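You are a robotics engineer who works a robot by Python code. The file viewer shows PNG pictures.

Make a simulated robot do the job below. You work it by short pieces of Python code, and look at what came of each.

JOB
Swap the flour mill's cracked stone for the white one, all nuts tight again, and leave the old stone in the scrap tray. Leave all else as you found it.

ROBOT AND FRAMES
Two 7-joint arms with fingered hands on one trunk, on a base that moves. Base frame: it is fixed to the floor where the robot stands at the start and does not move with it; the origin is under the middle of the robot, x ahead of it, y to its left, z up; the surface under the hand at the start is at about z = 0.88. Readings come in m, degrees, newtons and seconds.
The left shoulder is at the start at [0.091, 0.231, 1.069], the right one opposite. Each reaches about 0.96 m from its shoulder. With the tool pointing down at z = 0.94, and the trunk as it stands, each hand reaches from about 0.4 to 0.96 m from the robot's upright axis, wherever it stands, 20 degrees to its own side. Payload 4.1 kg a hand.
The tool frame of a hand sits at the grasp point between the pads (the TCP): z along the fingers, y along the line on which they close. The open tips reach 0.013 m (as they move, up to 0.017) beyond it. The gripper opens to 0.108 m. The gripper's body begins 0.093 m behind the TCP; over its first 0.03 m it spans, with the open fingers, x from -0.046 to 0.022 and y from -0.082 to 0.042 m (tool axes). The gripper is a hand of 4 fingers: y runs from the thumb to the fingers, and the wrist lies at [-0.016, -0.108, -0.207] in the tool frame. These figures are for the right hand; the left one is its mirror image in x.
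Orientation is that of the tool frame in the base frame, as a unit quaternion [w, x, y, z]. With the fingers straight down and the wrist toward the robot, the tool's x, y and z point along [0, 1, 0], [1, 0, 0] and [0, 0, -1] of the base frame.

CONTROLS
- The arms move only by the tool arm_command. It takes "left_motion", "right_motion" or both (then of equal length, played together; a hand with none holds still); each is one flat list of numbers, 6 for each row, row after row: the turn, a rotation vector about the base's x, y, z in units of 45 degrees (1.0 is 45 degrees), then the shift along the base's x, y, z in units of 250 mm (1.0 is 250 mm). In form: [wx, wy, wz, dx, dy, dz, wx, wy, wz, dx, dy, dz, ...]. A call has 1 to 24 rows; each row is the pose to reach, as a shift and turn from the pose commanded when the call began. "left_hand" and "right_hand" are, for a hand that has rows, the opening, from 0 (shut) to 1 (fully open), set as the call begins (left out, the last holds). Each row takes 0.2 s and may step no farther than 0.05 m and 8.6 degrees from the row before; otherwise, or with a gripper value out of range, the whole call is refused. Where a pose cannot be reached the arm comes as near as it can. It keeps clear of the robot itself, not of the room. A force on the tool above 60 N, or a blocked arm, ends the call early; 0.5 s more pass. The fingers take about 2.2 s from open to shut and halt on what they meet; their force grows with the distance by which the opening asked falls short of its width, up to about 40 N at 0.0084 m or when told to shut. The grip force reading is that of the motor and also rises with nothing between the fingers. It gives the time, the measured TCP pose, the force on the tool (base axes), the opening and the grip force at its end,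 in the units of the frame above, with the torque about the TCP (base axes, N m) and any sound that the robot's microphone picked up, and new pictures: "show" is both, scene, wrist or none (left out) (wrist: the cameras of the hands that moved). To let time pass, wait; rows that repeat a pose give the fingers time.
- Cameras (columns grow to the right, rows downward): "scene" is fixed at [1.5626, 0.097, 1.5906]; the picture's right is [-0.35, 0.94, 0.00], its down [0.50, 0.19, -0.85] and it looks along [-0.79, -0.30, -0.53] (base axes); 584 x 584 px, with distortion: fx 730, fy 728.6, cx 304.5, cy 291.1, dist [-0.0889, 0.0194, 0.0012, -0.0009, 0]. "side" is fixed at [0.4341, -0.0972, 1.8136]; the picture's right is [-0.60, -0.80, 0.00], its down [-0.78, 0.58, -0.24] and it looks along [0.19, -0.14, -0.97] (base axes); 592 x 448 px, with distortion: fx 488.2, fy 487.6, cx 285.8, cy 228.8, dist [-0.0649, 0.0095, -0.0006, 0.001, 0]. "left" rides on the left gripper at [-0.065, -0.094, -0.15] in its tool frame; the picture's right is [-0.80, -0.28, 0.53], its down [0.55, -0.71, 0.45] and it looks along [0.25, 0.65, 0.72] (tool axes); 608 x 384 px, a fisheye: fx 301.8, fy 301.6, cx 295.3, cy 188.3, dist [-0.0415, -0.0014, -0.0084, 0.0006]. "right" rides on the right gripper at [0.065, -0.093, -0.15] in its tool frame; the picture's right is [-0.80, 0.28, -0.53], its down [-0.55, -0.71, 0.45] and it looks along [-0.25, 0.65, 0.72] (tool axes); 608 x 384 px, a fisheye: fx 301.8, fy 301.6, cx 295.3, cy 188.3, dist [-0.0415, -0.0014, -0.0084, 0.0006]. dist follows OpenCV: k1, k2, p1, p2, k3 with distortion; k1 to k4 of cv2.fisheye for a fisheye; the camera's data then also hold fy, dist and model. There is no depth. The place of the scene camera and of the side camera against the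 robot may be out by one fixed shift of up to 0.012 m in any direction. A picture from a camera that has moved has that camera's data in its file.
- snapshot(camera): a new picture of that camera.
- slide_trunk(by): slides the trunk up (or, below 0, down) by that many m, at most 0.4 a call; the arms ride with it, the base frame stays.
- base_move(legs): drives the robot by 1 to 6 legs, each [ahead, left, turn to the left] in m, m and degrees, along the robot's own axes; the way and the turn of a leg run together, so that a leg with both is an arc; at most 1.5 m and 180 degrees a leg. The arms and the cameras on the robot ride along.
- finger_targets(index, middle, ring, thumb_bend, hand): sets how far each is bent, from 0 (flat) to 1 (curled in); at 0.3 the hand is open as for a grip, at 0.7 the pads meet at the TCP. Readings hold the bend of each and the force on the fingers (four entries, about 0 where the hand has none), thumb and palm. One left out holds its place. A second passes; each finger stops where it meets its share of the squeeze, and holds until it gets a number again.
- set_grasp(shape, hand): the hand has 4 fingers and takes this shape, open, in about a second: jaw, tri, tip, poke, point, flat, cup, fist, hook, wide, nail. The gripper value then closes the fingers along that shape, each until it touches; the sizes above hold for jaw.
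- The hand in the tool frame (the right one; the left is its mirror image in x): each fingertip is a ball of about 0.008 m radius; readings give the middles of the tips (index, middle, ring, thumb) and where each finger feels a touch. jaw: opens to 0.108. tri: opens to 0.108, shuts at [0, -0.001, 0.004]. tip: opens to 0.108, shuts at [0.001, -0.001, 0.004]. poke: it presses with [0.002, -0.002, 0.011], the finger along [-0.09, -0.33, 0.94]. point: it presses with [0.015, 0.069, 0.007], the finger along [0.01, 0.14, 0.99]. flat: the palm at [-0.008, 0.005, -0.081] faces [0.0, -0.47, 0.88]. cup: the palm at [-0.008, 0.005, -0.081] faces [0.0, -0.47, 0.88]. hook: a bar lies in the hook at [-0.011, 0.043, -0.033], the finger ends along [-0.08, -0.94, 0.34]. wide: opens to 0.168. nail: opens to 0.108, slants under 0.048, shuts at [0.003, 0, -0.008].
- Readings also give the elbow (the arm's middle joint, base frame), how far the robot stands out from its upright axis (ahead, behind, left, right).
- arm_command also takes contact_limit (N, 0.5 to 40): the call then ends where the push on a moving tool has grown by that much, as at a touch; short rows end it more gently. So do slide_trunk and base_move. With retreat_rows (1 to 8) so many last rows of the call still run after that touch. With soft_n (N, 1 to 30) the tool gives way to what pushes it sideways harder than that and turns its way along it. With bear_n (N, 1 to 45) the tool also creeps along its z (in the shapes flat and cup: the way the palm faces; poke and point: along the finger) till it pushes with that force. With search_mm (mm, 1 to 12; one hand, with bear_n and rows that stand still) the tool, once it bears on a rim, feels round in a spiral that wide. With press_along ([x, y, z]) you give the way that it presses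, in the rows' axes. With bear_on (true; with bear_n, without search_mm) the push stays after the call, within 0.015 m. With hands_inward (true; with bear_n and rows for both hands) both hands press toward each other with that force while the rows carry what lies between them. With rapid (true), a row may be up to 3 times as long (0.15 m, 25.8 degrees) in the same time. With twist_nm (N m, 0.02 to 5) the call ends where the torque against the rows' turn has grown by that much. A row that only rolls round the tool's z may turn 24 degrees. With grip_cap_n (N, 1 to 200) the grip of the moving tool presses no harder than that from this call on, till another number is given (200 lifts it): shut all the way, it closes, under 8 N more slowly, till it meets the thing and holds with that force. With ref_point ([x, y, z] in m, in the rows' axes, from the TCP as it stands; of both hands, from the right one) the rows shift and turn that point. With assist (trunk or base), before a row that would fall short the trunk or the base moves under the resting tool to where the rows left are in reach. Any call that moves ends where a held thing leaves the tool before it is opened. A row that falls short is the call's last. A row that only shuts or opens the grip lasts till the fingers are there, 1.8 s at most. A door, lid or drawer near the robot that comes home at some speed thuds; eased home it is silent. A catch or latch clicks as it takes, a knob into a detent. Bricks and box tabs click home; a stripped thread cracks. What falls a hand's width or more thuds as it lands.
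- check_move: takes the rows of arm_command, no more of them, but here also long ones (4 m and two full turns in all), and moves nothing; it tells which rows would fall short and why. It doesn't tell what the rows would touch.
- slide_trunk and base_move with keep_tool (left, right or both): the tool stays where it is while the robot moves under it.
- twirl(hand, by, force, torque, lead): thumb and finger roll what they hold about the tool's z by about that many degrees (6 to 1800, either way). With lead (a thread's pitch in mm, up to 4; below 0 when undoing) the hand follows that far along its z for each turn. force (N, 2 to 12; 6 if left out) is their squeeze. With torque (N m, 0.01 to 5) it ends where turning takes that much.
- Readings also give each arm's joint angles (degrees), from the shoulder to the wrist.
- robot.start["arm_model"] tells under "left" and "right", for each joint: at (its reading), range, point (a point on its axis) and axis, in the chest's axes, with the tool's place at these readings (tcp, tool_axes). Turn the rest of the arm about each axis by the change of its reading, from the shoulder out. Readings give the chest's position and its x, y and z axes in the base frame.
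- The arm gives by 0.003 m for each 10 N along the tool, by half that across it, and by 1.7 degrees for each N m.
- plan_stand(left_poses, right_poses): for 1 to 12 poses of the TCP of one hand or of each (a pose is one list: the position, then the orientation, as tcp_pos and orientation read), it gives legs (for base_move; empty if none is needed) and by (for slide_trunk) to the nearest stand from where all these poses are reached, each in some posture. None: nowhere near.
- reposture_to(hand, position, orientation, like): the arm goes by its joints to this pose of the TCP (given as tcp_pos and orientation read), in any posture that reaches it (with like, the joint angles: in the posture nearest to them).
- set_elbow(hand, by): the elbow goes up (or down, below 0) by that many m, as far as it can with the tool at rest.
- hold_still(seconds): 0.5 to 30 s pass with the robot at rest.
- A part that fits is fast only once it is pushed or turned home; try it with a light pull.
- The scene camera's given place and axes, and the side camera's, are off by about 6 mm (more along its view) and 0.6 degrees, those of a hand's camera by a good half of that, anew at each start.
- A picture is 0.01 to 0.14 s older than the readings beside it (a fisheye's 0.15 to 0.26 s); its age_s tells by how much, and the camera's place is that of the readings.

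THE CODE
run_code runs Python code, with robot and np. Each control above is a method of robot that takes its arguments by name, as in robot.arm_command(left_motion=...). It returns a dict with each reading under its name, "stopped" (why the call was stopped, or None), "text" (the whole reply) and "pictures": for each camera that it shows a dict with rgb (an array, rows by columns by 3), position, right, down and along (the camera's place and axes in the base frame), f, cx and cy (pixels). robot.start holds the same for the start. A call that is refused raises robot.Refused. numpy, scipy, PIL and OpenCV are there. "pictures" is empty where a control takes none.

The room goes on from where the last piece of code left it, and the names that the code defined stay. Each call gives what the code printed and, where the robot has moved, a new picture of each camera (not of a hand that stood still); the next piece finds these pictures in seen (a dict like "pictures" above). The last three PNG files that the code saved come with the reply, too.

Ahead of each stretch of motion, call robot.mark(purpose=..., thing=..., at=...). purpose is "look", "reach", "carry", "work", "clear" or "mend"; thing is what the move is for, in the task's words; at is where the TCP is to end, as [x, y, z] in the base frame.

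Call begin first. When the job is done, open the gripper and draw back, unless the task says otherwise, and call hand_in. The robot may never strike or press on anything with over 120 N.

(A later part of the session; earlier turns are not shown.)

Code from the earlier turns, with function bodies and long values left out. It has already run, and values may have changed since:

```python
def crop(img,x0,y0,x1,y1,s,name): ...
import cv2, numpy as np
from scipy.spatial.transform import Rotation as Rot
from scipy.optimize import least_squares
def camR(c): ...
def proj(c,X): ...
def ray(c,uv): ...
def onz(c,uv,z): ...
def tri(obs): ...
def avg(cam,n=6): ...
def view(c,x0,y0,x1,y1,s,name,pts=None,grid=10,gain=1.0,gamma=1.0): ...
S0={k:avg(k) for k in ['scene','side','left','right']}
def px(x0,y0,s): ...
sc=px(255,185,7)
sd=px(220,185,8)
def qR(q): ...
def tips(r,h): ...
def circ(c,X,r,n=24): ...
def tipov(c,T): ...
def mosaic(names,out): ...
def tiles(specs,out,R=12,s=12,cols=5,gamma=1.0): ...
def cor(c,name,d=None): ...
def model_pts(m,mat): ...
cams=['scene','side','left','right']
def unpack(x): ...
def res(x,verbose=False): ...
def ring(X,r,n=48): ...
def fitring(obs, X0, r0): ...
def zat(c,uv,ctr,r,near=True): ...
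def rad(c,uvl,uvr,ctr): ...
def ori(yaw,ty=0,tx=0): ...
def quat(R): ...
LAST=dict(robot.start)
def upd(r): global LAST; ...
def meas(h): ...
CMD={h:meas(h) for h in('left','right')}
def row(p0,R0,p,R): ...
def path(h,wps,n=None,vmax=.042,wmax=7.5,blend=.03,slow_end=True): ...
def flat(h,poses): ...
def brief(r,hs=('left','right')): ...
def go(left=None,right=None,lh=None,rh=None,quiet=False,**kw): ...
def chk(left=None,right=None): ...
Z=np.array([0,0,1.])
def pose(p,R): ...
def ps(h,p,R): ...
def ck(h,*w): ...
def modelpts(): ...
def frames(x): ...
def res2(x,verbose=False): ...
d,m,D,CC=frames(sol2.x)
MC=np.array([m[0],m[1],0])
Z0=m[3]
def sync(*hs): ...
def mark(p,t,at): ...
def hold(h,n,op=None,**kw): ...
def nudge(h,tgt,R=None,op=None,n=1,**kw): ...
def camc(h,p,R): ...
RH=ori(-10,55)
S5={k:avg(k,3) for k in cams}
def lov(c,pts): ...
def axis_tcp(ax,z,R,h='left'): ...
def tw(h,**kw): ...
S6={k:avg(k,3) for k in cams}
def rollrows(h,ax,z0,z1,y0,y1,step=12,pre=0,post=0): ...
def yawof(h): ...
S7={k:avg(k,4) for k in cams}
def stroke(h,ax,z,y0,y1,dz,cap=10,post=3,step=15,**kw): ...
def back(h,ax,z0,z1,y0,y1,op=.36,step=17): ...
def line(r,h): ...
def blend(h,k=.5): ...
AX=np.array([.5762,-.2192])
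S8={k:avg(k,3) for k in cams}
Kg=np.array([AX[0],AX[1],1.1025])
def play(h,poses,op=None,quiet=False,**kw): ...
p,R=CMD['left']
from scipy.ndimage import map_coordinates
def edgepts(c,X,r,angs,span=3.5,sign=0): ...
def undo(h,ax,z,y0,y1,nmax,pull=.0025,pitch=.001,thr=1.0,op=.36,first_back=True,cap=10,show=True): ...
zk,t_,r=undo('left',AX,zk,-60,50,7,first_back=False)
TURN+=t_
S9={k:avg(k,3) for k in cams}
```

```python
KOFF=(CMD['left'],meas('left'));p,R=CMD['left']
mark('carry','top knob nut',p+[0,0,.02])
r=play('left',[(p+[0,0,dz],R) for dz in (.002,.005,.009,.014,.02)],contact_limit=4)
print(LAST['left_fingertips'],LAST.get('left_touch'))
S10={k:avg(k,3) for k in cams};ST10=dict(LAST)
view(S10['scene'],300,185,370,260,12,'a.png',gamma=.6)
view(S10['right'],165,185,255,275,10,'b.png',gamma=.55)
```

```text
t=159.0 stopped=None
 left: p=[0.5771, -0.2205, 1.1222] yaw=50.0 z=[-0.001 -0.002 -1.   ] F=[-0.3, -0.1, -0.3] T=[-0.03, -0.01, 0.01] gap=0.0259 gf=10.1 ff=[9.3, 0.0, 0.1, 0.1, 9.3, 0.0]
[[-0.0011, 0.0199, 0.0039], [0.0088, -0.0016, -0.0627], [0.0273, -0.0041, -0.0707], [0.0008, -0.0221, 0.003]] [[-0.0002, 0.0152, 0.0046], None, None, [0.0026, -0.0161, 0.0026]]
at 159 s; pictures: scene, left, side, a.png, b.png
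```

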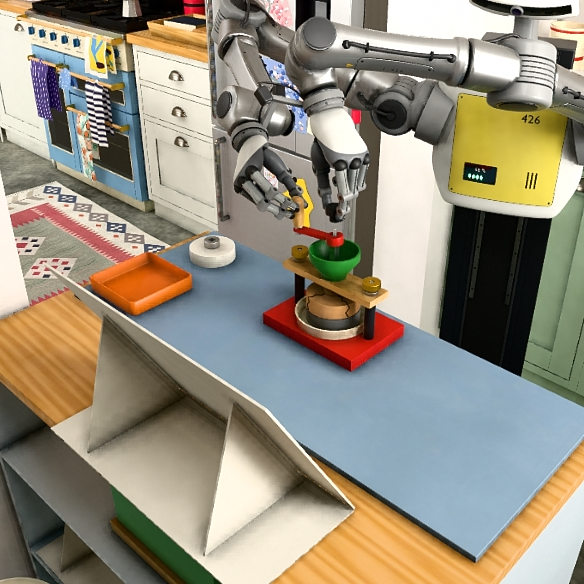

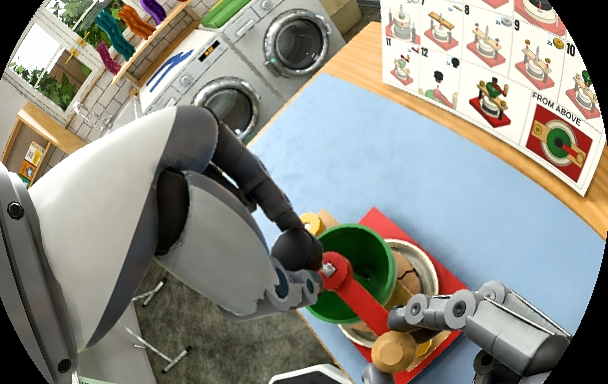

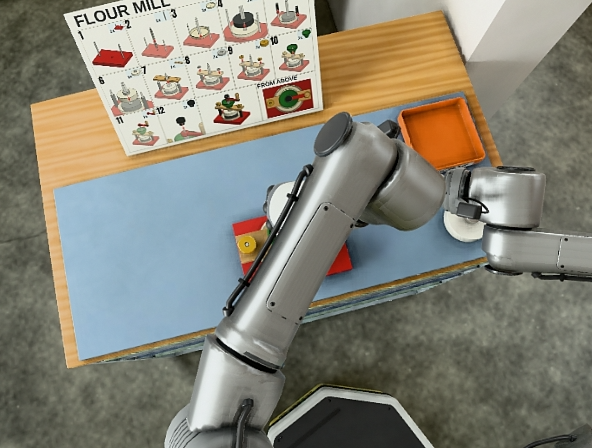

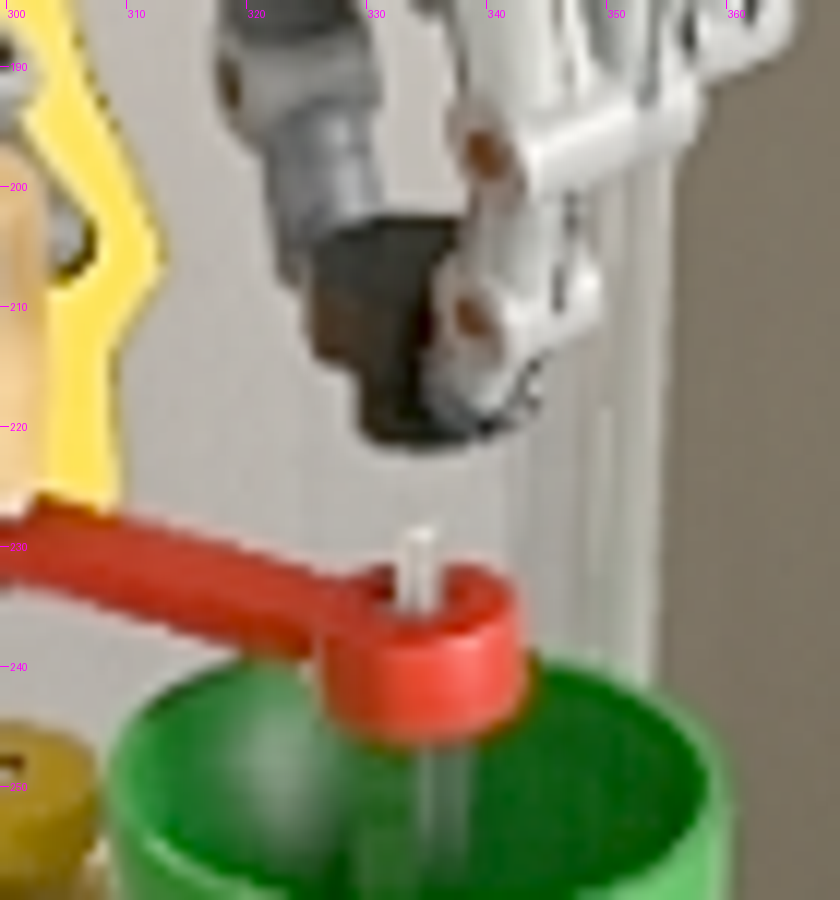

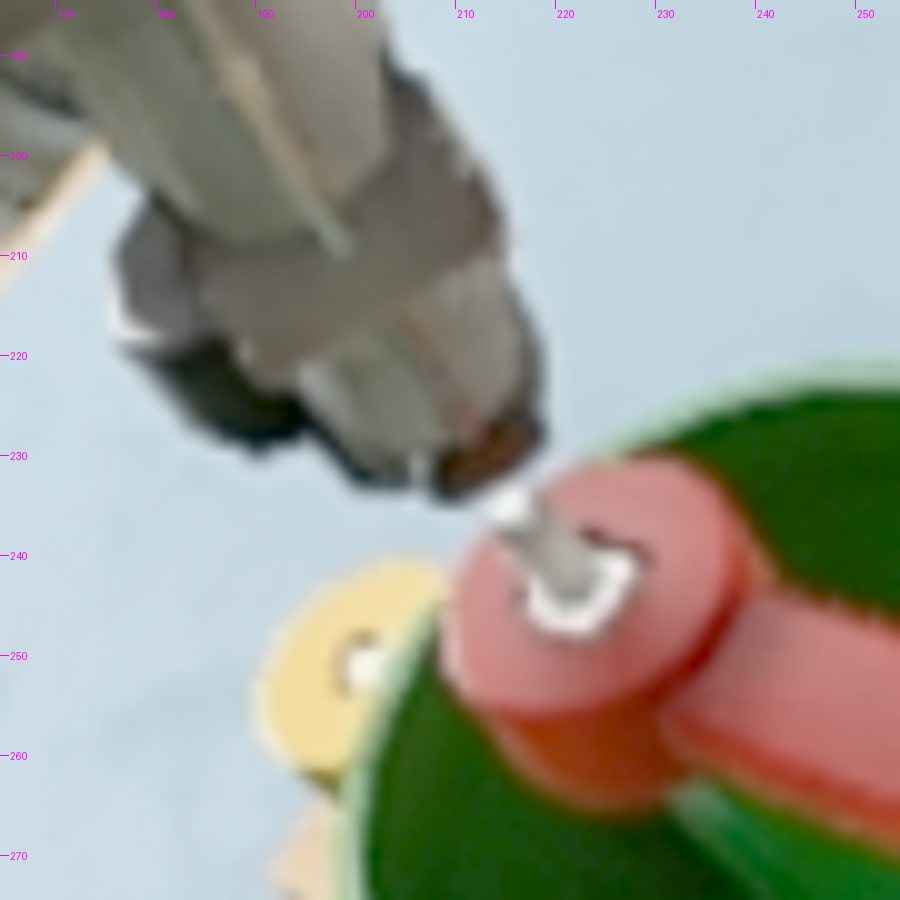

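```python
YAW=np.degrees(m[2]);U=np.array([-np.sin(m[2]),np.cos(m[2]),0]);V=np.array([np.cos(m[2]),np.sin(m[2]),0])
def uv(u,v,z): return MC+u*U+v*V+z*Z
PK=uv(.30,-.03,Z0+.0225);RPK=ori(5)
mark('carry','top knob nut',PK)
r=go(left=[(uv(.10,-.01,1.125),ori(25)),(uv(.28,-.03,1.03),RPK),(PK+[0,0,.05],RPK),(PK+[0,0,.008],RPK,.025)]);blend('left',.3)
r=play('left',[(PK+[0,0,dz],RPK) for dz in (.005,.003,.001,-.001,-.003,-.005)],contact_limit=2.5)
print(PK)
c=avg('left',2);view(c,240,190,380,330,6,'a.png',gamma=.6)
c=avg('scene',2);u=proj(cor(c,'scene'),PK)[0];view(c,u[0]-40,u[1]-50,u[0]+40,u[1]+30,10,'b.png',gamma=.7)
```

```text
t=162.1 stopped=None
 left: p=[0.6671, 0.0713, 0.9262] yaw=5.2 z=[-0.004  0.001 -1.   ] F=[0.6, -0.4, -0.7] T=[0.02, 0.0, 0.01] gap=0.0259 gf=9.8 ff=[9.2, 0.1, 0.1, 0.0, 9.0, 0.0]
t=164.1 stopped=stopped in row 6 (left hand): the force on the tool changed by as much as was asked; the commanded pose now lies on the row's line, as far along as the tool got
 left: p=[0.6683, 0.0726, 0.913] yaw=5.2 z=[-0.004  0.001 -1.   ] F=[-0.2, -0.1, -0.7] T=[-0.02, -0.04, 0.02] gap=0.0259 gf=9.9 ff=[9.3, 0.0, 0.1, 0.0, 9.1, 0.1]
[0.6689 0.0724 0.9173]
at 164 s; pictures: scene, left, side, a.png, b.png
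```

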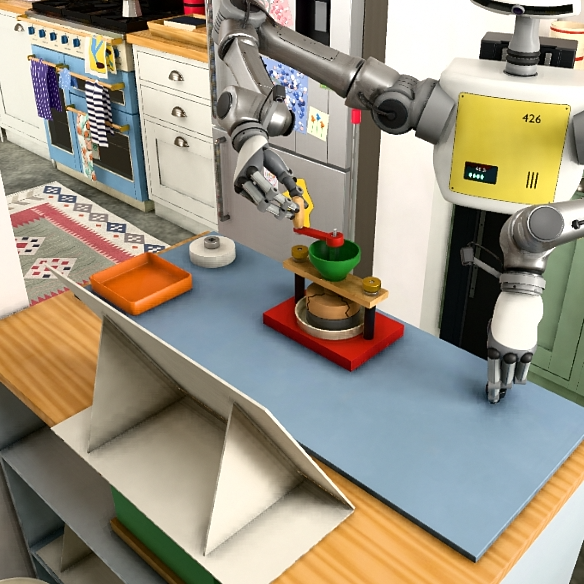

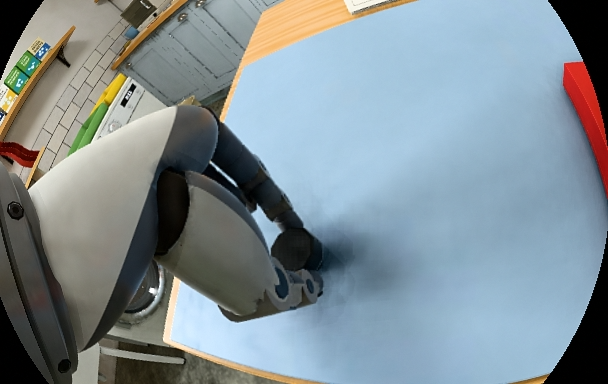

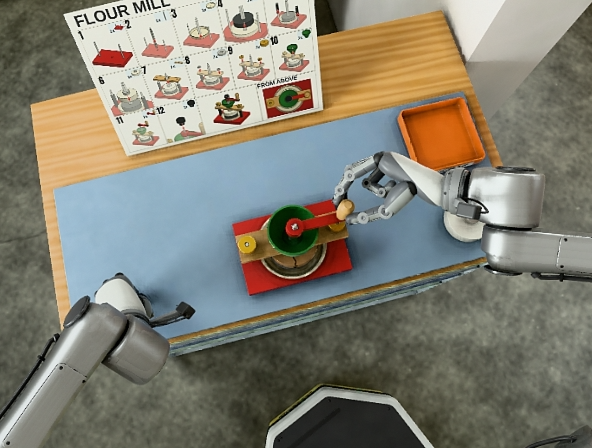

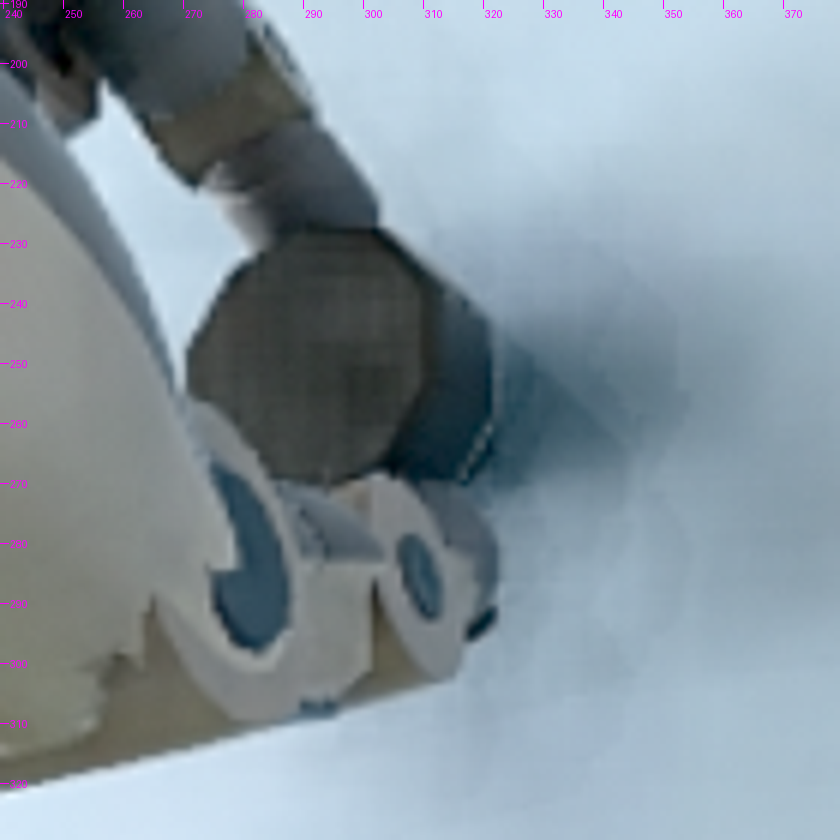

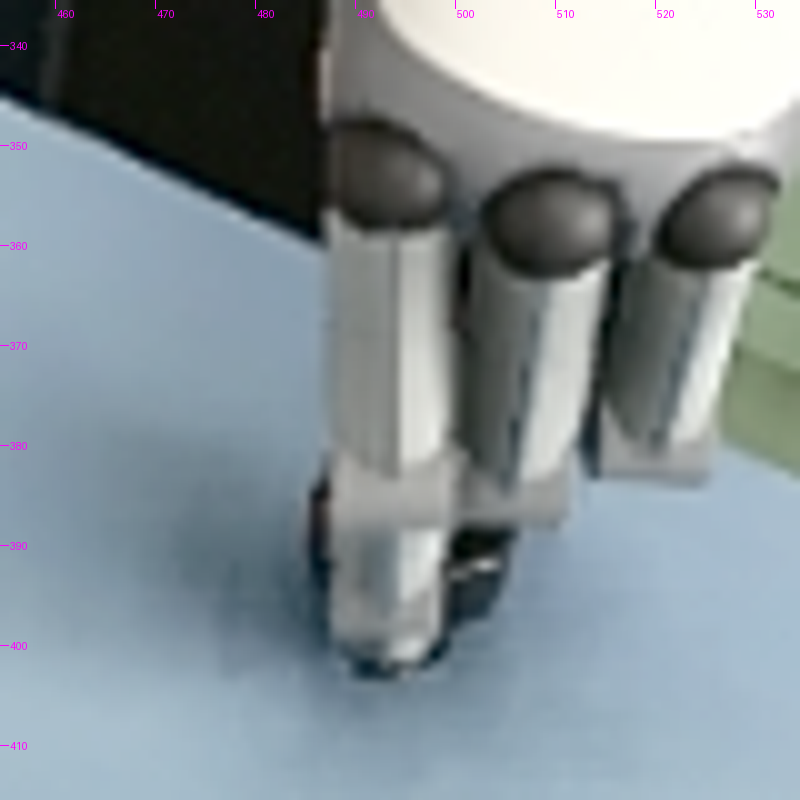

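```python
p,R=CMD['left']
r=play('left',[(p+[0,0,-.001],R)]*4)
```

```text
t=165.4 stopped=None
 left: p=[0.6689, 0.0726, 0.913] yaw=5.2 z=[-0.003  0.003 -1.   ] F=[-0.1, 1.0, 3.9] T=[-0.01, 0.04, 0.0] gap=0.026 gf=9.6 ff=[9.6, 0.1, 0.0, 0.1, 9.2, 0.1]
   mean [0.13, -0.5, 1.92] [0.16, -0.09, -0.11]
at 165 s; pictures: scene, side
```

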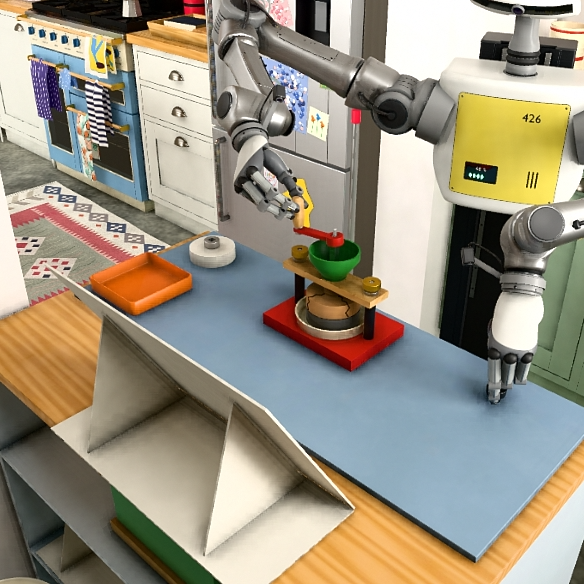

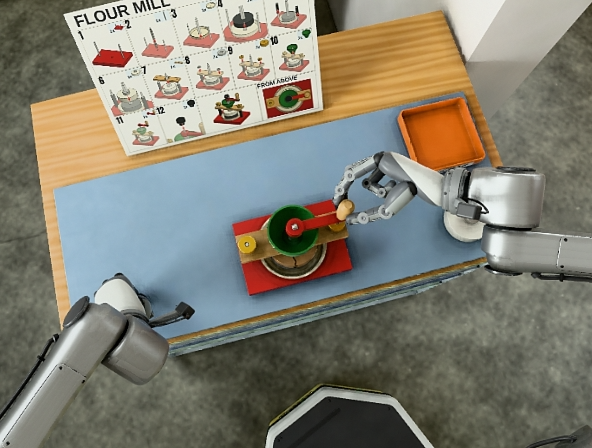

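```python
KPLACE=(np.array([.6686,.0726,.913]),RPK);ZM=0.891
mark('clear','top knob nut',KPLACE[0]+[0,0,.08])
p,R=CMD['left']
r=play('left',[(p,R),(p+[0,0,.008],R),(p+[0,0,.03],R),(p+[0,0,.06],R),(p+[0,0,.08],R)],op=.45);blend('left',.3)
S11={k:avg(k,3) for k in cams};ST11=dict(LAST)
CRANK_ON=(CMD['right'],meas('right'));print(CRANK_ON[0][0],CRANK_ON[1][0])
p,R=CMD['right']
mark('carry','crank',p+[0,0,.04])
r=play('right',[(p,R)]+[(p+[0,0,dz],R) for dz in (.002,.005,.009,.014,.02,.027,.035,.042)],op=0.0,grip_cap_n=20,contact_limit=5)
S12={k:avg(k,3) for k in cams};ST12=dict(LAST)
view(S12['scene'],270,160,380,320,7,'a.png',gamma=.7)
view(S11['right'],180,190,330,330,5,'/tmp/p1.png',gamma=.7);view(S12['right'],180,190,330,330,5,'/tmp/p2.png',gamma=.7);mosaic(['/tmp/p1.png','/tmp/p2.png'],'b.png')
```

```text
t=168.7 stopped=None
 left: p=[0.6666, 0.0714, 0.9908] yaw=5.2 z=[-0.004  0.004 -1.   ] F=[0.9, -0.4, -0.1] T=[0.01, -0.01, 0.02] gap=0.048 gf=0.0 ff=[0.0, 0.0, 0.0, 0.1, 0.0, 0.0]
[ 0.5465 -0.2959  1.1003] [ 0.5475 -0.2959  1.099 ]
t=172.1 stopped=None
 right: p=[0.5481, -0.2972, 1.1412] yaw=-10.1 z=[ 0.142  0.806 -0.574] F=[-1.1, -0.3, -1.1] T=[-0.02, 0.02, -0.02] gap=0.0168 gf=20.5 ff=[7.7, 11.0, 0.0, 0.1, 17.6, 0.0]
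at 172 s; pictures: scene, right, left, side, p1.png, p2.png, b.png
```

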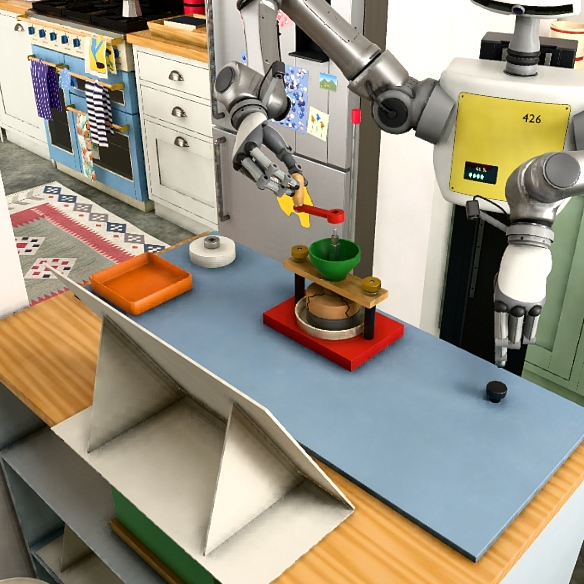

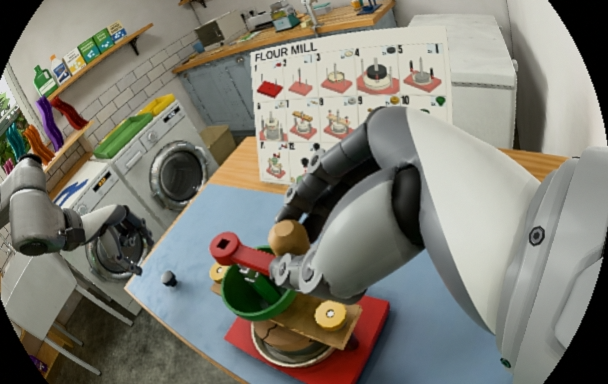

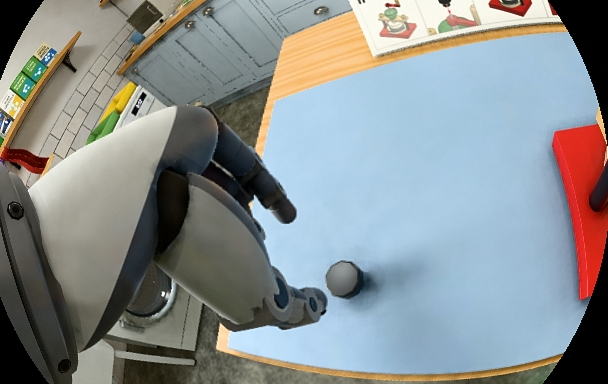

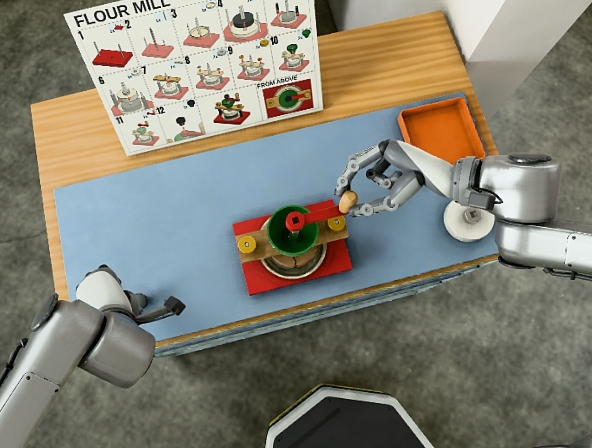

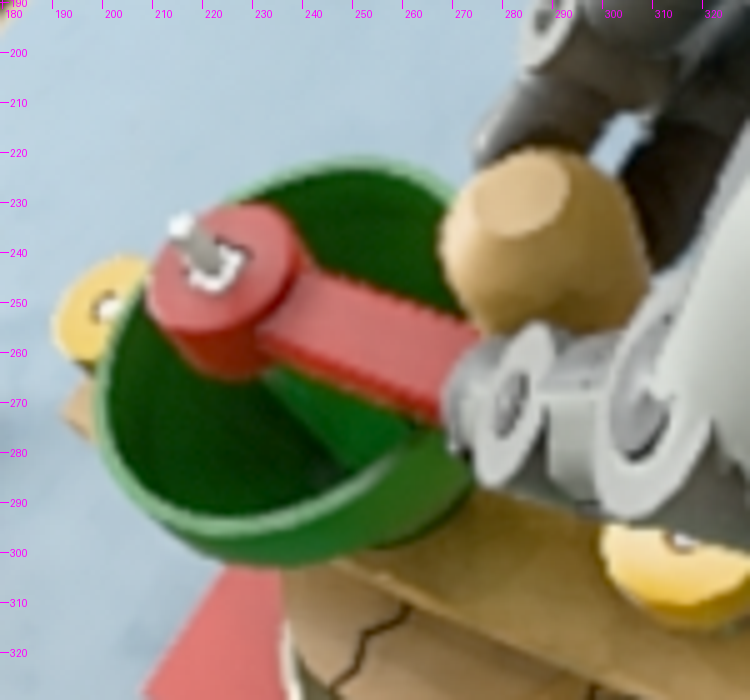

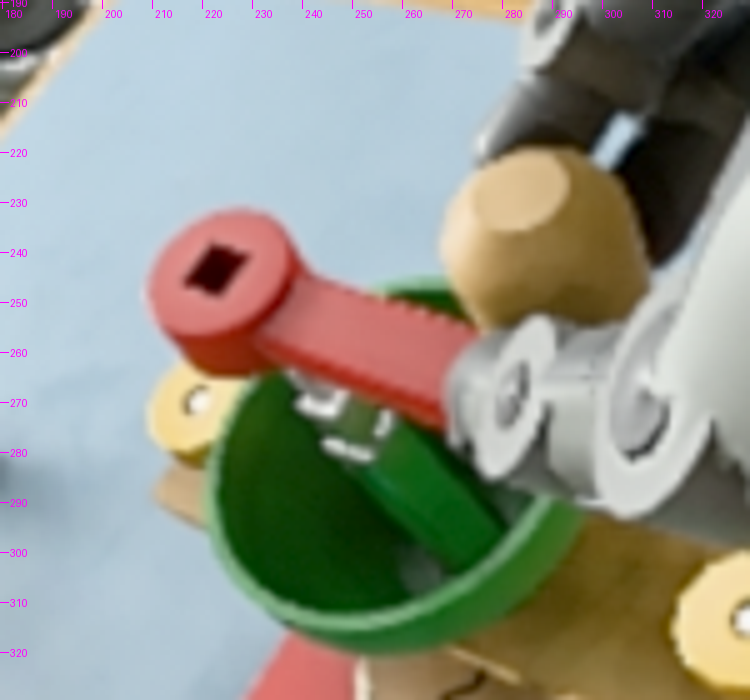

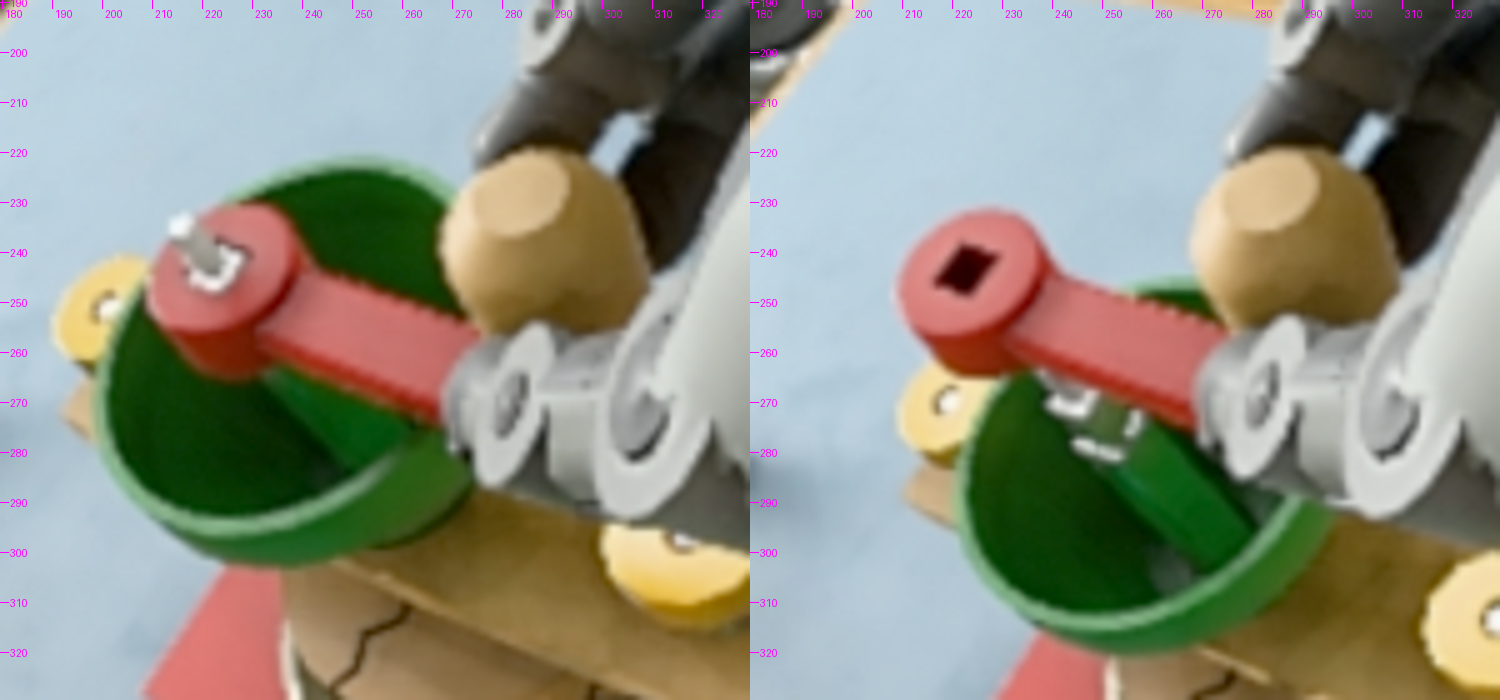

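```python
view(S12['scene'],285,190,360,265,16,'a.png',gamma=.7,grid=5)
view(S12['side'],275,190,365,250,14,'b.png',gamma=.7,grid=5)
```

```text
at 172 s; pictures: a.png, b.png
```

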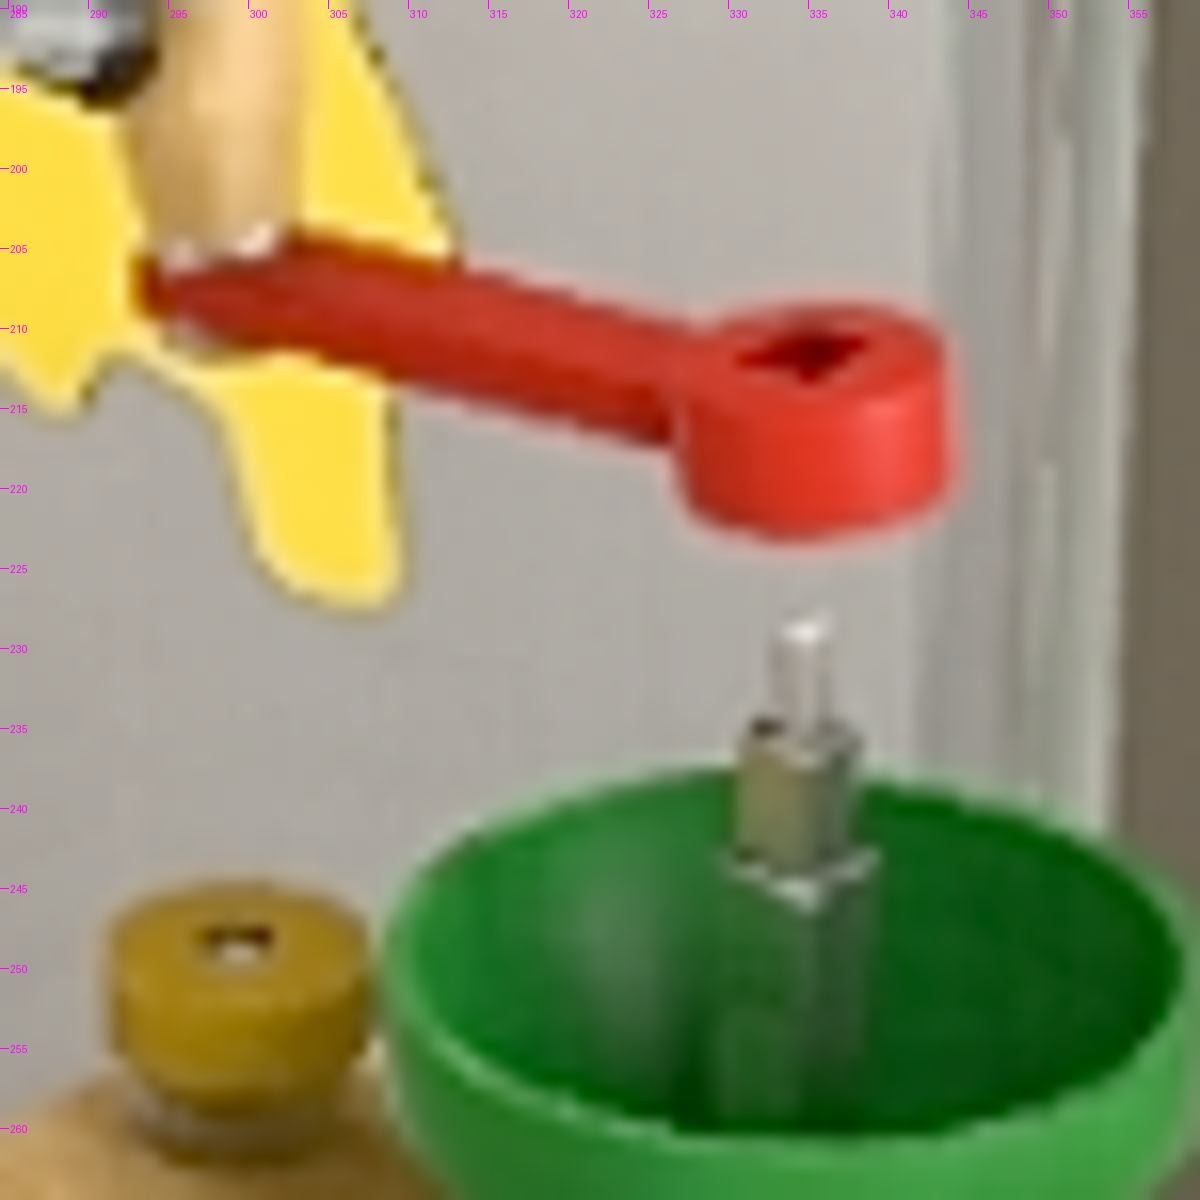

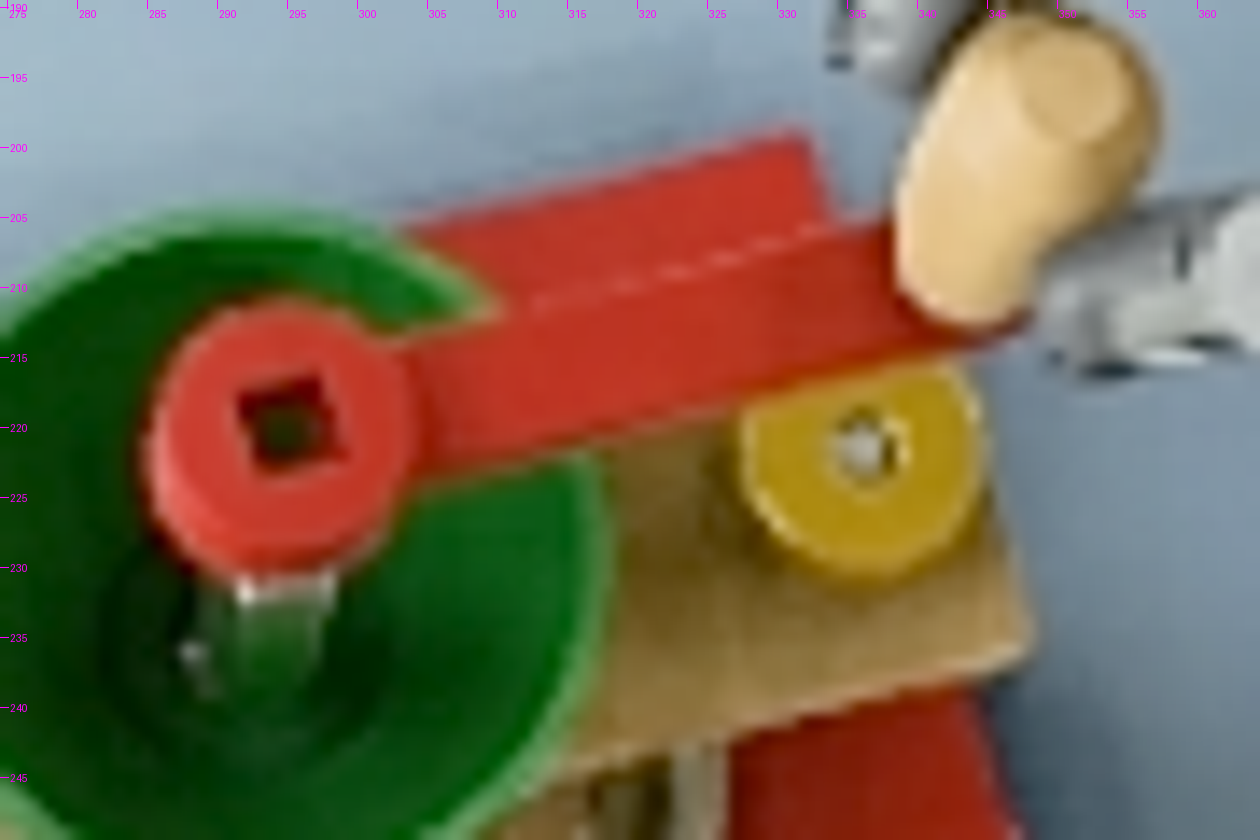

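```python
C12={k:cor(S12[k],k) for k in cams}
a=px(285,190,16);b=px(275,190,14);c_=px(180,190,5)
hub,e=tri([(C12['scene'],a(805,352)),(C12['side'],b(290,420)),(C12['right'],c_(217,270))]);print('hub top',hub,e)
ht,e=tri([(C12['side'],b(1072,88)),(C12['right'],c_(520,190))]);print('handle top',ht,e)
print('hub bottom',zat(C12['scene'],a(810,543),hub,.0138),'hub top edge',zat(C12['scene'],a(810,405),hub,.0138))
print('rivet',zat(C12['scene'],a(215,352),ht,.007),'arm top at handle',zat(C12['scene'],a(215,268),ht,.0075))
print(meas('right')[0],CMD['right'][0])
X,e=tri([(C12['scene'],a(805,630)),(cor(S11['right'],'right'),c_(181,228))]);print('stub top',X,e)
print([zat(C12['scene'],a(805,y),X,0) for y in (630,740,865)])
```

```text
hub top [ 0.5756 -0.2186  1.1153] [array([-0.4, -0.1]), array([-0.3,  0.1]), array([-0.3,  0.4])]
handle top [ 0.5471 -0.2965  1.1572] [array([ 0.1, -0.5]), array([-0.7,  1. ])]
hub bottom 1.1011013522222717 hub top edge 1.1159923771840106
rivet 1.0916095837706283 arm top at handle 1.1014242801085774
[ 0.5481 -0.2972  1.1412] [ 0.5465 -0.2959  1.1423]
stub top [ 0.5777 -0.2166  1.086 ] [array([-0. ,  0.1]), array([-0.,  0.])]
[np.float64(1.0860428957011459), np.float64(1.0738162474972008), np.float64(1.059764512731356)]
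at 172 s; pictures: none, as the robot has not moved
```

```python
hb,e=tri([(C12['scene'],a(220,238)),(C12['side'],b(968,255))]);print('handle bottom',hb,e)
ax=ht-hb;print(np.linalg.norm(ax),np.degrees(np.arctan2(ax@U,ax[2])),np.degrees(np.arctan2(ax@V,ax[2])))
print('arm',(hb-hub)@U,(hb-hub)@V,(hb-hub)[2])
print('rivet',zat(C12['scene'],a(215,352),hb,.006))
c=cor(S0['scene'],'scene');c2=cor(S0['side'],'side')
hb0,e=tri([(c,sc(302,281)),(c2,sd(968,235))]);print(hb0,e,D['handle'])
c=avg('left',3);view(c,480,0,608,200,6,'a.png')
```

```text
handle bottom [ 0.5477 -0.2904  1.1039] [array([-0.3, -0. ]), array([-0.2,  0.2])]
0.05369543861786128 -6.327450818179092 2.0073314641344173
arm -0.07696578415585273 0.0021249503915020734 -0.011479613813318634
rivet 1.0936746650699294
[ 0.5488 -0.2904  1.0672] [array([0.1, 0.1]), array([ 0.1, -0.1])] [ 0.5471 -0.2937  1.1177]
at 172 s; pictures: a.png
```

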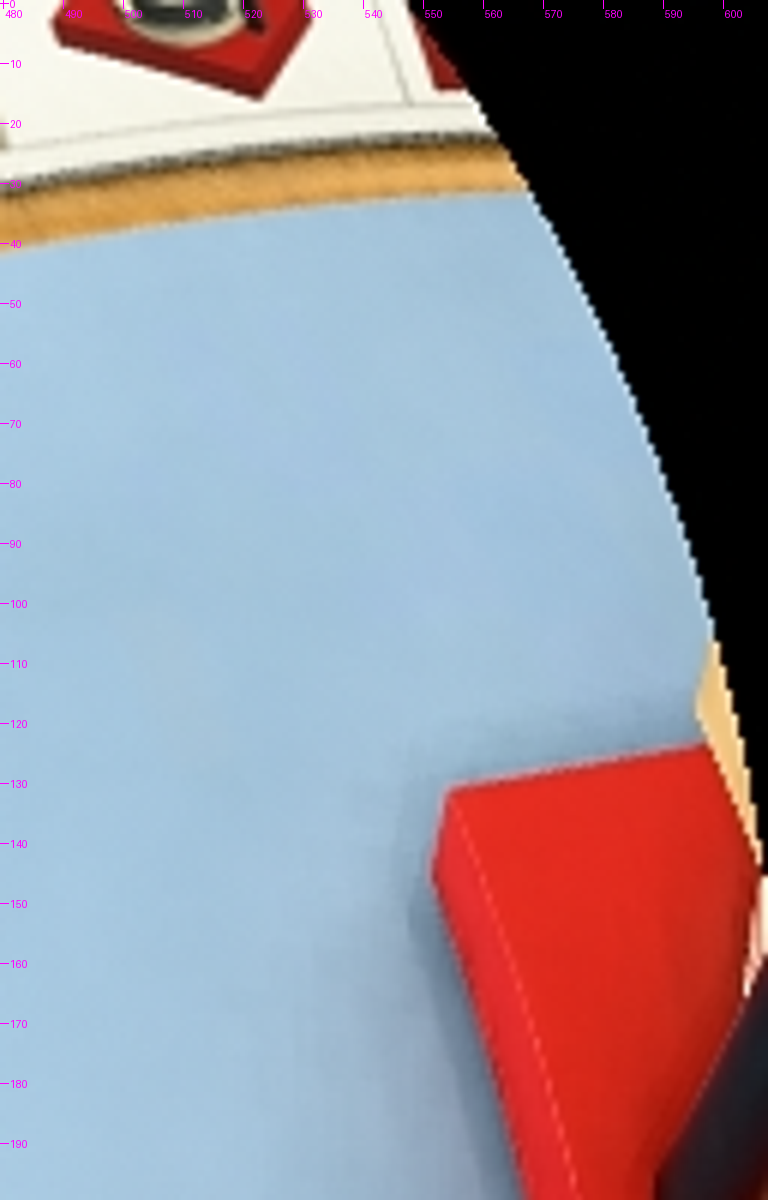

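```python
def fitring_auto(obs,X0,r0,fix=None,span=2.5,iters=2):
    """obs: list of (cam, angles). fix: dict index->value"""
    p=np.r_[X0,r0].astype(float);fix=fix or {}
    for k,v in fix.items():p[k]=v
    fr=[i for i in range(4) if i not in fix]
    for it in range(iters):
        E=[(c,a,e[0]) for c,an in obs for a,e in zip(an,edgepts(c,p[:3],p[3],an,span=span))]
        def f(q):
            pp=p.copy();pp[fr]=q;o=[]
            for c,a,u in E:
                t=np.radians(a);P=pp[:3]+pp[3]*np.array([np.cos(t),np.sin(t),0]);w=proj(c,[P,P+1e-4*np.array([-np.sin(t),np.cos(t),0])]);tt=(w[1]-w[0])/np.linalg.norm(w[1]-w[0]);e=u-w[0];o.append(e[0]*tt[1]-e[1]*tt[0])
            return np.array(o)
        s=least_squares(f,p[fr],loss='cauchy',f_scale=.4,x_scale=.001);p[fr]=s.x
    return p,np.round(np.median(np.abs(s.fun)),2),len(E)
hp_=fitring_auto([(C12['side'],range(0,360,10)),(C12['scene'],range(110,290,10))],[.579,-.2157,1.0503],.0417,fix={2:1.0503});print(hp_)
HOP=hp_[0][:3].copy()
tgt=-np.sin(np.radians(1))*U+np.cos(np.radians(1))*Z
a_=ax/np.linalg.norm(ax);Rfix=Rot.from_rotvec(np.cross(a_,tgt)/np.linalg.norm(np.cross(a_,tgt))*np.arccos(a_@tgt))
RC=Rfix*RH;hub_in_tool=RH.inv().apply(hub-np.array([.5473,-.2966,1.1417]));print(hub_in_tool,RC.apply(hub_in_tool))
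PC=uv(-.105,.16,ZM+.0145-RC.apply(hub_in_tool)[2]);print(PC)
RHOP=ori(-35);phop=np.array([HOP[0],HOP[1],1.045])-RHOP.apply([.003,0,.0035])
r=upd(robot.set_grasp(shape='tri',hand='left'));print(r['left_fingertips'],r['left_finger_gap'])
Rw=[(uv(-.095,.10,1.135),RC),(uv(-.105,.16,1.06),RC),(PC+[0,0,.05],RC),(PC+[0,0,.008],RC,.025)]
Lw=[(uv(.22,-.02,1.10),ori(-10)),(phop+[0,0,.085]+.04*U,RHOP),(phop+[0,0,.055],RHOP,.025)]
print(ck('right',*[w[:2] for w in Rw]),ck('left',*[w[:2] for w in Lw]))
mark('carry','crank',PC)
r=go(right=Rw,left=Lw);blend('left',.3);blend('right',.3)
S13={k:avg(k,3) for k in cams};ST13=dict(LAST)
```

```text
(array([ 0.5789, -0.2167,  1.0503,  0.0389]), np.float64(0.21), 54)
[0.0253 0.0144 0.082 ] [ 0.0283  0.075  -0.0341]
[ 0.6864 -0.3746  0.9396]
[[-0.0081, 0.0605, 0.004], [0.0096, 0.0582, 0.0044], [0.0273, -0.0079, -0.0605], [0.0073, -0.061, 0.0021]] 0.1035
right hand would fall short: row 4 (row 4: joint 1, 2 at its end (1 is at the shoulder); short by 0.012 m and 0.0 degrees; another posture of the arm reaches the last pose; with assist the robot looks for a place from which the rows are in reach) every row is in reach
t=175.4 stopped=None
 left: p=[0.5825, -0.2144, 1.1089] yaw=-35.1 z=[ 0.003  0.004 -1.   ] F=[0.2, 0.0, -0.5] T=[0.05, 0.01, 0.01] gap=0.1061 gf=0.0 ff=[0.1, 0.0, 0.1, 0.0, 0.1, 0.0]
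 right: p=[0.6875, -0.3752, 0.9581] yaw=-10.3 z=[ 0.146  0.747 -0.649] F=[0.3, -0.5, -1.9] T=[-0.05, 0.03, -0.01] gap=0.017 gf=20.1 ff=[8.8, 10.5, 0.0, 0.1, 17.3, 0.0]
at 175 s; pictures: scene, right, left, side
```

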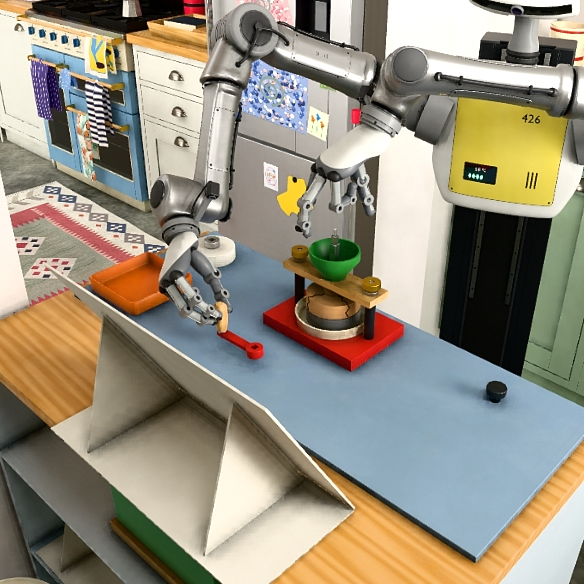

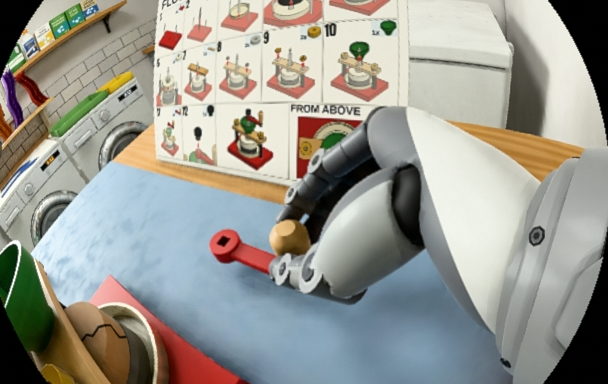

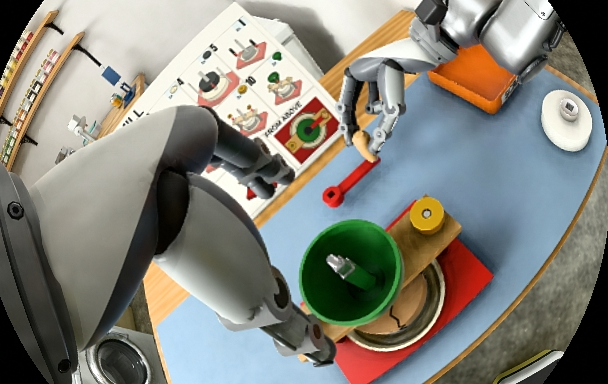

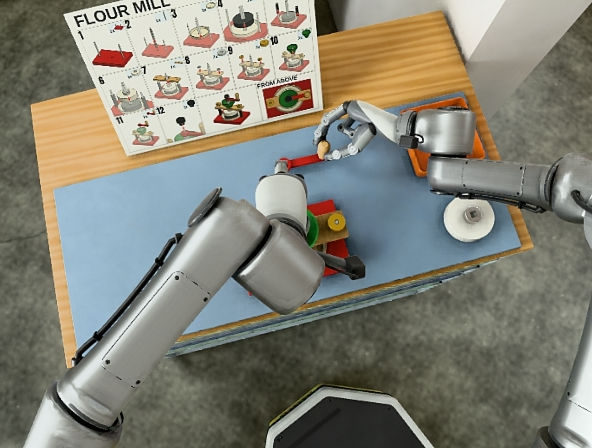

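```python
print(r['text'])
AM=robot.start['arm_model']
def fk(h,q,chest=None):
    a=AM[h];T=np.eye(4);pts=[]
    for i in range(7):
        pts.append(T[:3,:3]@np.array(a['point'][i])+T[:3,3])
        ax_=np.array(a['axis'][i]);ax_=ax_/np.linalg.norm(ax_);R=Rot.from_rotvec(ax_*np.radians(q[i]-a['at'][i])).as_matrix();p=np.array(a['point'][i])
        M_=np.eye(4);M_[:3,:3]=R;M_[:3,3]=p-R@p;T=T@M_
    cp=np.array(LAST['chest position']) if chest is None else chest;cR=np.array(LAST['chest axes']).T
    p=T[:3,:3]@np.array(a['tcp'])+T[:3,3];R=T[:3,:3]@np.array(a['tool_axes']).T
    return cp+cR@p,Rot.from_matrix(cR@R),cp+np.array(pts)@cR.T
print(fk('right',LAST['right_joint angles'])[0],fk('left',LAST['left_joint angles'])[0])
def ik(h,p,R,q0,ez=None,chest=None):
    def f(q):
        a,b,pts=fk(h,q,chest);e=list((a-p)*1000)+list(np.degrees((b*R.inv()).as_rotvec())*3)+list((q-q0)*1e-3)
        if ez is not None:e.append((pts[3][2]-ez)*100)
        return e
    s=least_squares(f,np.array(q0,float));return s.x,np.abs(s.fun[:6]).max()
def manifold(h,p,R,q0,dzs,chest=None):
    q=np.array(q0,float);e0=fk(h,q,chest)[2][3][2]
    for dz in dzs:
        q,e=ik(h,p,R,q,e0+dz,chest);rg=np.array(AM[h]['range']);mg=np.minimum(q-rg[:,0],rg[:,1]-q)
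        print(round(dz,3),np.round(q),'margin',round(mg.min()),'j',mg.argmin()+1,'elbow',fk(h,q,chest)[2][3],round(e,2))
manifold('right',PC,RC,LAST['right_joint angles'],np.arange(0,-.45,-.03))
```

```text
clock: 175.4
left_tcp_pos: [0.5825, -0.2144, 1.1089]
left_orientation: [-0.001, 0.888, 0.461, 0.002]
left_contact_force: [0.2, 0.0, -0.5]
left_torque: [0.05, 0.01, 0.01]
left_finger_gap: 0.1061
left_gripper_force: 0.0
left_shape: tri
left_bend: [0.3, 0.3, 0.95, 0.31]
left_finger forces: [0.1, 0.0, 0.1, 0.0, 0.1, 0.0]
left_fingertips: [[-0.0081, 0.0605, 0.004], [0.0101, 0.0611, 0.0041], [0.0273, -0.0079, -0.0605], [0.0073, -0.061, 0.0021]]
left_joint angles: [110.3, 22.2, -74.0, 74.4, -95.5, 67.5, -134.7]
left_elbow: [0.4499, 0.1904, 1.3063]
right_tcp_pos: [0.6875, -0.3752, 0.9581]
right_orientation: [-0.263, 0.695, 0.584, 0.326]
right_contact_force: [0.3, -0.5, -1.9]
right_torque: [-0.05, 0.03, -0.01]
right_finger_gap: 0.017
right_gripper_force: 20.1
right_shape: tri
right_bend: [0.65, 0.66, 1.0, 0.63]
right_finger forces: [8.8, 10.5, 0.0, 0.1, 17.3, 0.0]
right_fingertips: [[0.0092, 0.0149, 0.0044], [-0.0108, 0.0136, 0.0034], [-0.0272, -0.0049, -0.071], [0.0011, -0.0169, 0.0027]]
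right_touch: [[0.0071, 0.0112, 0.0015], [-0.0088, 0.01, 0.0046], -, [-0.0015, -0.012, 0.0033]]
right_joint angles: [-65.9, 145.8, 22.2, 97.3, 83.8, 30.1, 91.1]
right_elbow: [0.2889, -0.4934, 1.314]
right hand out of reach, approached as far as the arm can: row 10 (row 10: joint 1, 2 at its end (1 is at the shoulder); short by 0.006 m and 0.0 degrees)
left joints allow a turn about the tool's z of: [20.0, -80.0]
right joints allow a turn about the tool's z of: [20.0, 0.0]
trunk travel left (down, up): [-0.651, 0.289]
robot x, y, heading: [0.0025, 0.0007, -0.1]
stands out: [0.738, 0.289, 0.301, 0.583]
chest position: [0.0063, -0.0034, 1.143]
chest axes: [[1.0, 0.0, -0.0047], [0.0, 1.0, 0.0024], [0.0047, -0.0024, 1.0]]
[ 0.684  -0.3754  0.9618] [ 0.5804 -0.2139  1.1117]
0.0 [-66. 153.  15.  96.  91.  38.  89.] margin -6 j 2 elbow [ 0.3216 -0.4627  1.3122] 0.0
-0.03 [-75. 143.  33.  95.  79.  25.  91.] margin -9 j 1 elbow [ 0.2861 -0.5147  1.2822] 0.0
-0.06 [-85. 137.  49.  94.  64.  19.  99.] margin -19 j 1 elbow [ 0.2648 -0.5417  1.2522] 0.0
-0.09 [-98. 135.  65.  91.  44.  15. 113.] margin -32 j 1 elbow [ 0.2497 -0.5582  1.2222] 0.0
-0.12 [-111.  134.   81.   86.   19.   16.  132.] margin -45 j 1 elbow [ 0.2391 -0.5678  1.1922] 0.0
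-0.15 [-124.  136.   98.   81.   -5.   19.  152.] margin -58 j 1 elbow [ 0.2314 -0.5723  1.1622] 0.0
-0.18 [-134.  138.  115.   77.  -26.   24.  167.] margin -68 j 1 elbow [ 0.2256 -0.5727  1.1322] 0.0
-0.21 [-142.  142.  130.   74.  -43.   29.  177.] margin -76 j 1 elbow [ 0.2214 -0.5695  1.1022] 0.0
-0.24 [-148.  146.  143.   73.  -57.   35.  184.] margin -82 j 1 elbow [ 0.219  -0.5624  1.0722] 0.0
-0.27 [-151.  151.  155.   72.  -68.   42.  188.] margin -85 j 1 elbow [ 0.2186 -0.5513  1.0422] 0.0
-0.3 [-154.  157.  166.   71.  -78.   49.  191.] margin -88 j 1 elbow [ 0.2209 -0.5355  1.0122] 0.0
-0.33 [-155.  163.  177.   71.  -88.   56.  192.] margin -89 j 1 elbow [ 0.2266 -0.5136  0.9822] 0.0
-0.36 [-155.  171.  189.   71.  -99.   65.  191.] margin -89 j 1 elbow [ 0.2375 -0.4828  0.9522] 0.0
-0.39 [-152.  181.  204.   72. -114.   77.  188.] margin -86 j 1 elbow [ 0.26   -0.432   0.9222] 0.0
-0.42 [-145.  193.  223.   74. -131.   89.  180.] margin -79 j 1 elbow [ 0.2947 -0.3667  0.9089] 0.13
-0.45 [-146.  193.  223.   74. -131.   89.  180.] margin -80 j 1 elbow [ 0.2943 -0.3665  0.9084] 0.35
at 175 s; pictures: none, as the robot has not moved
```

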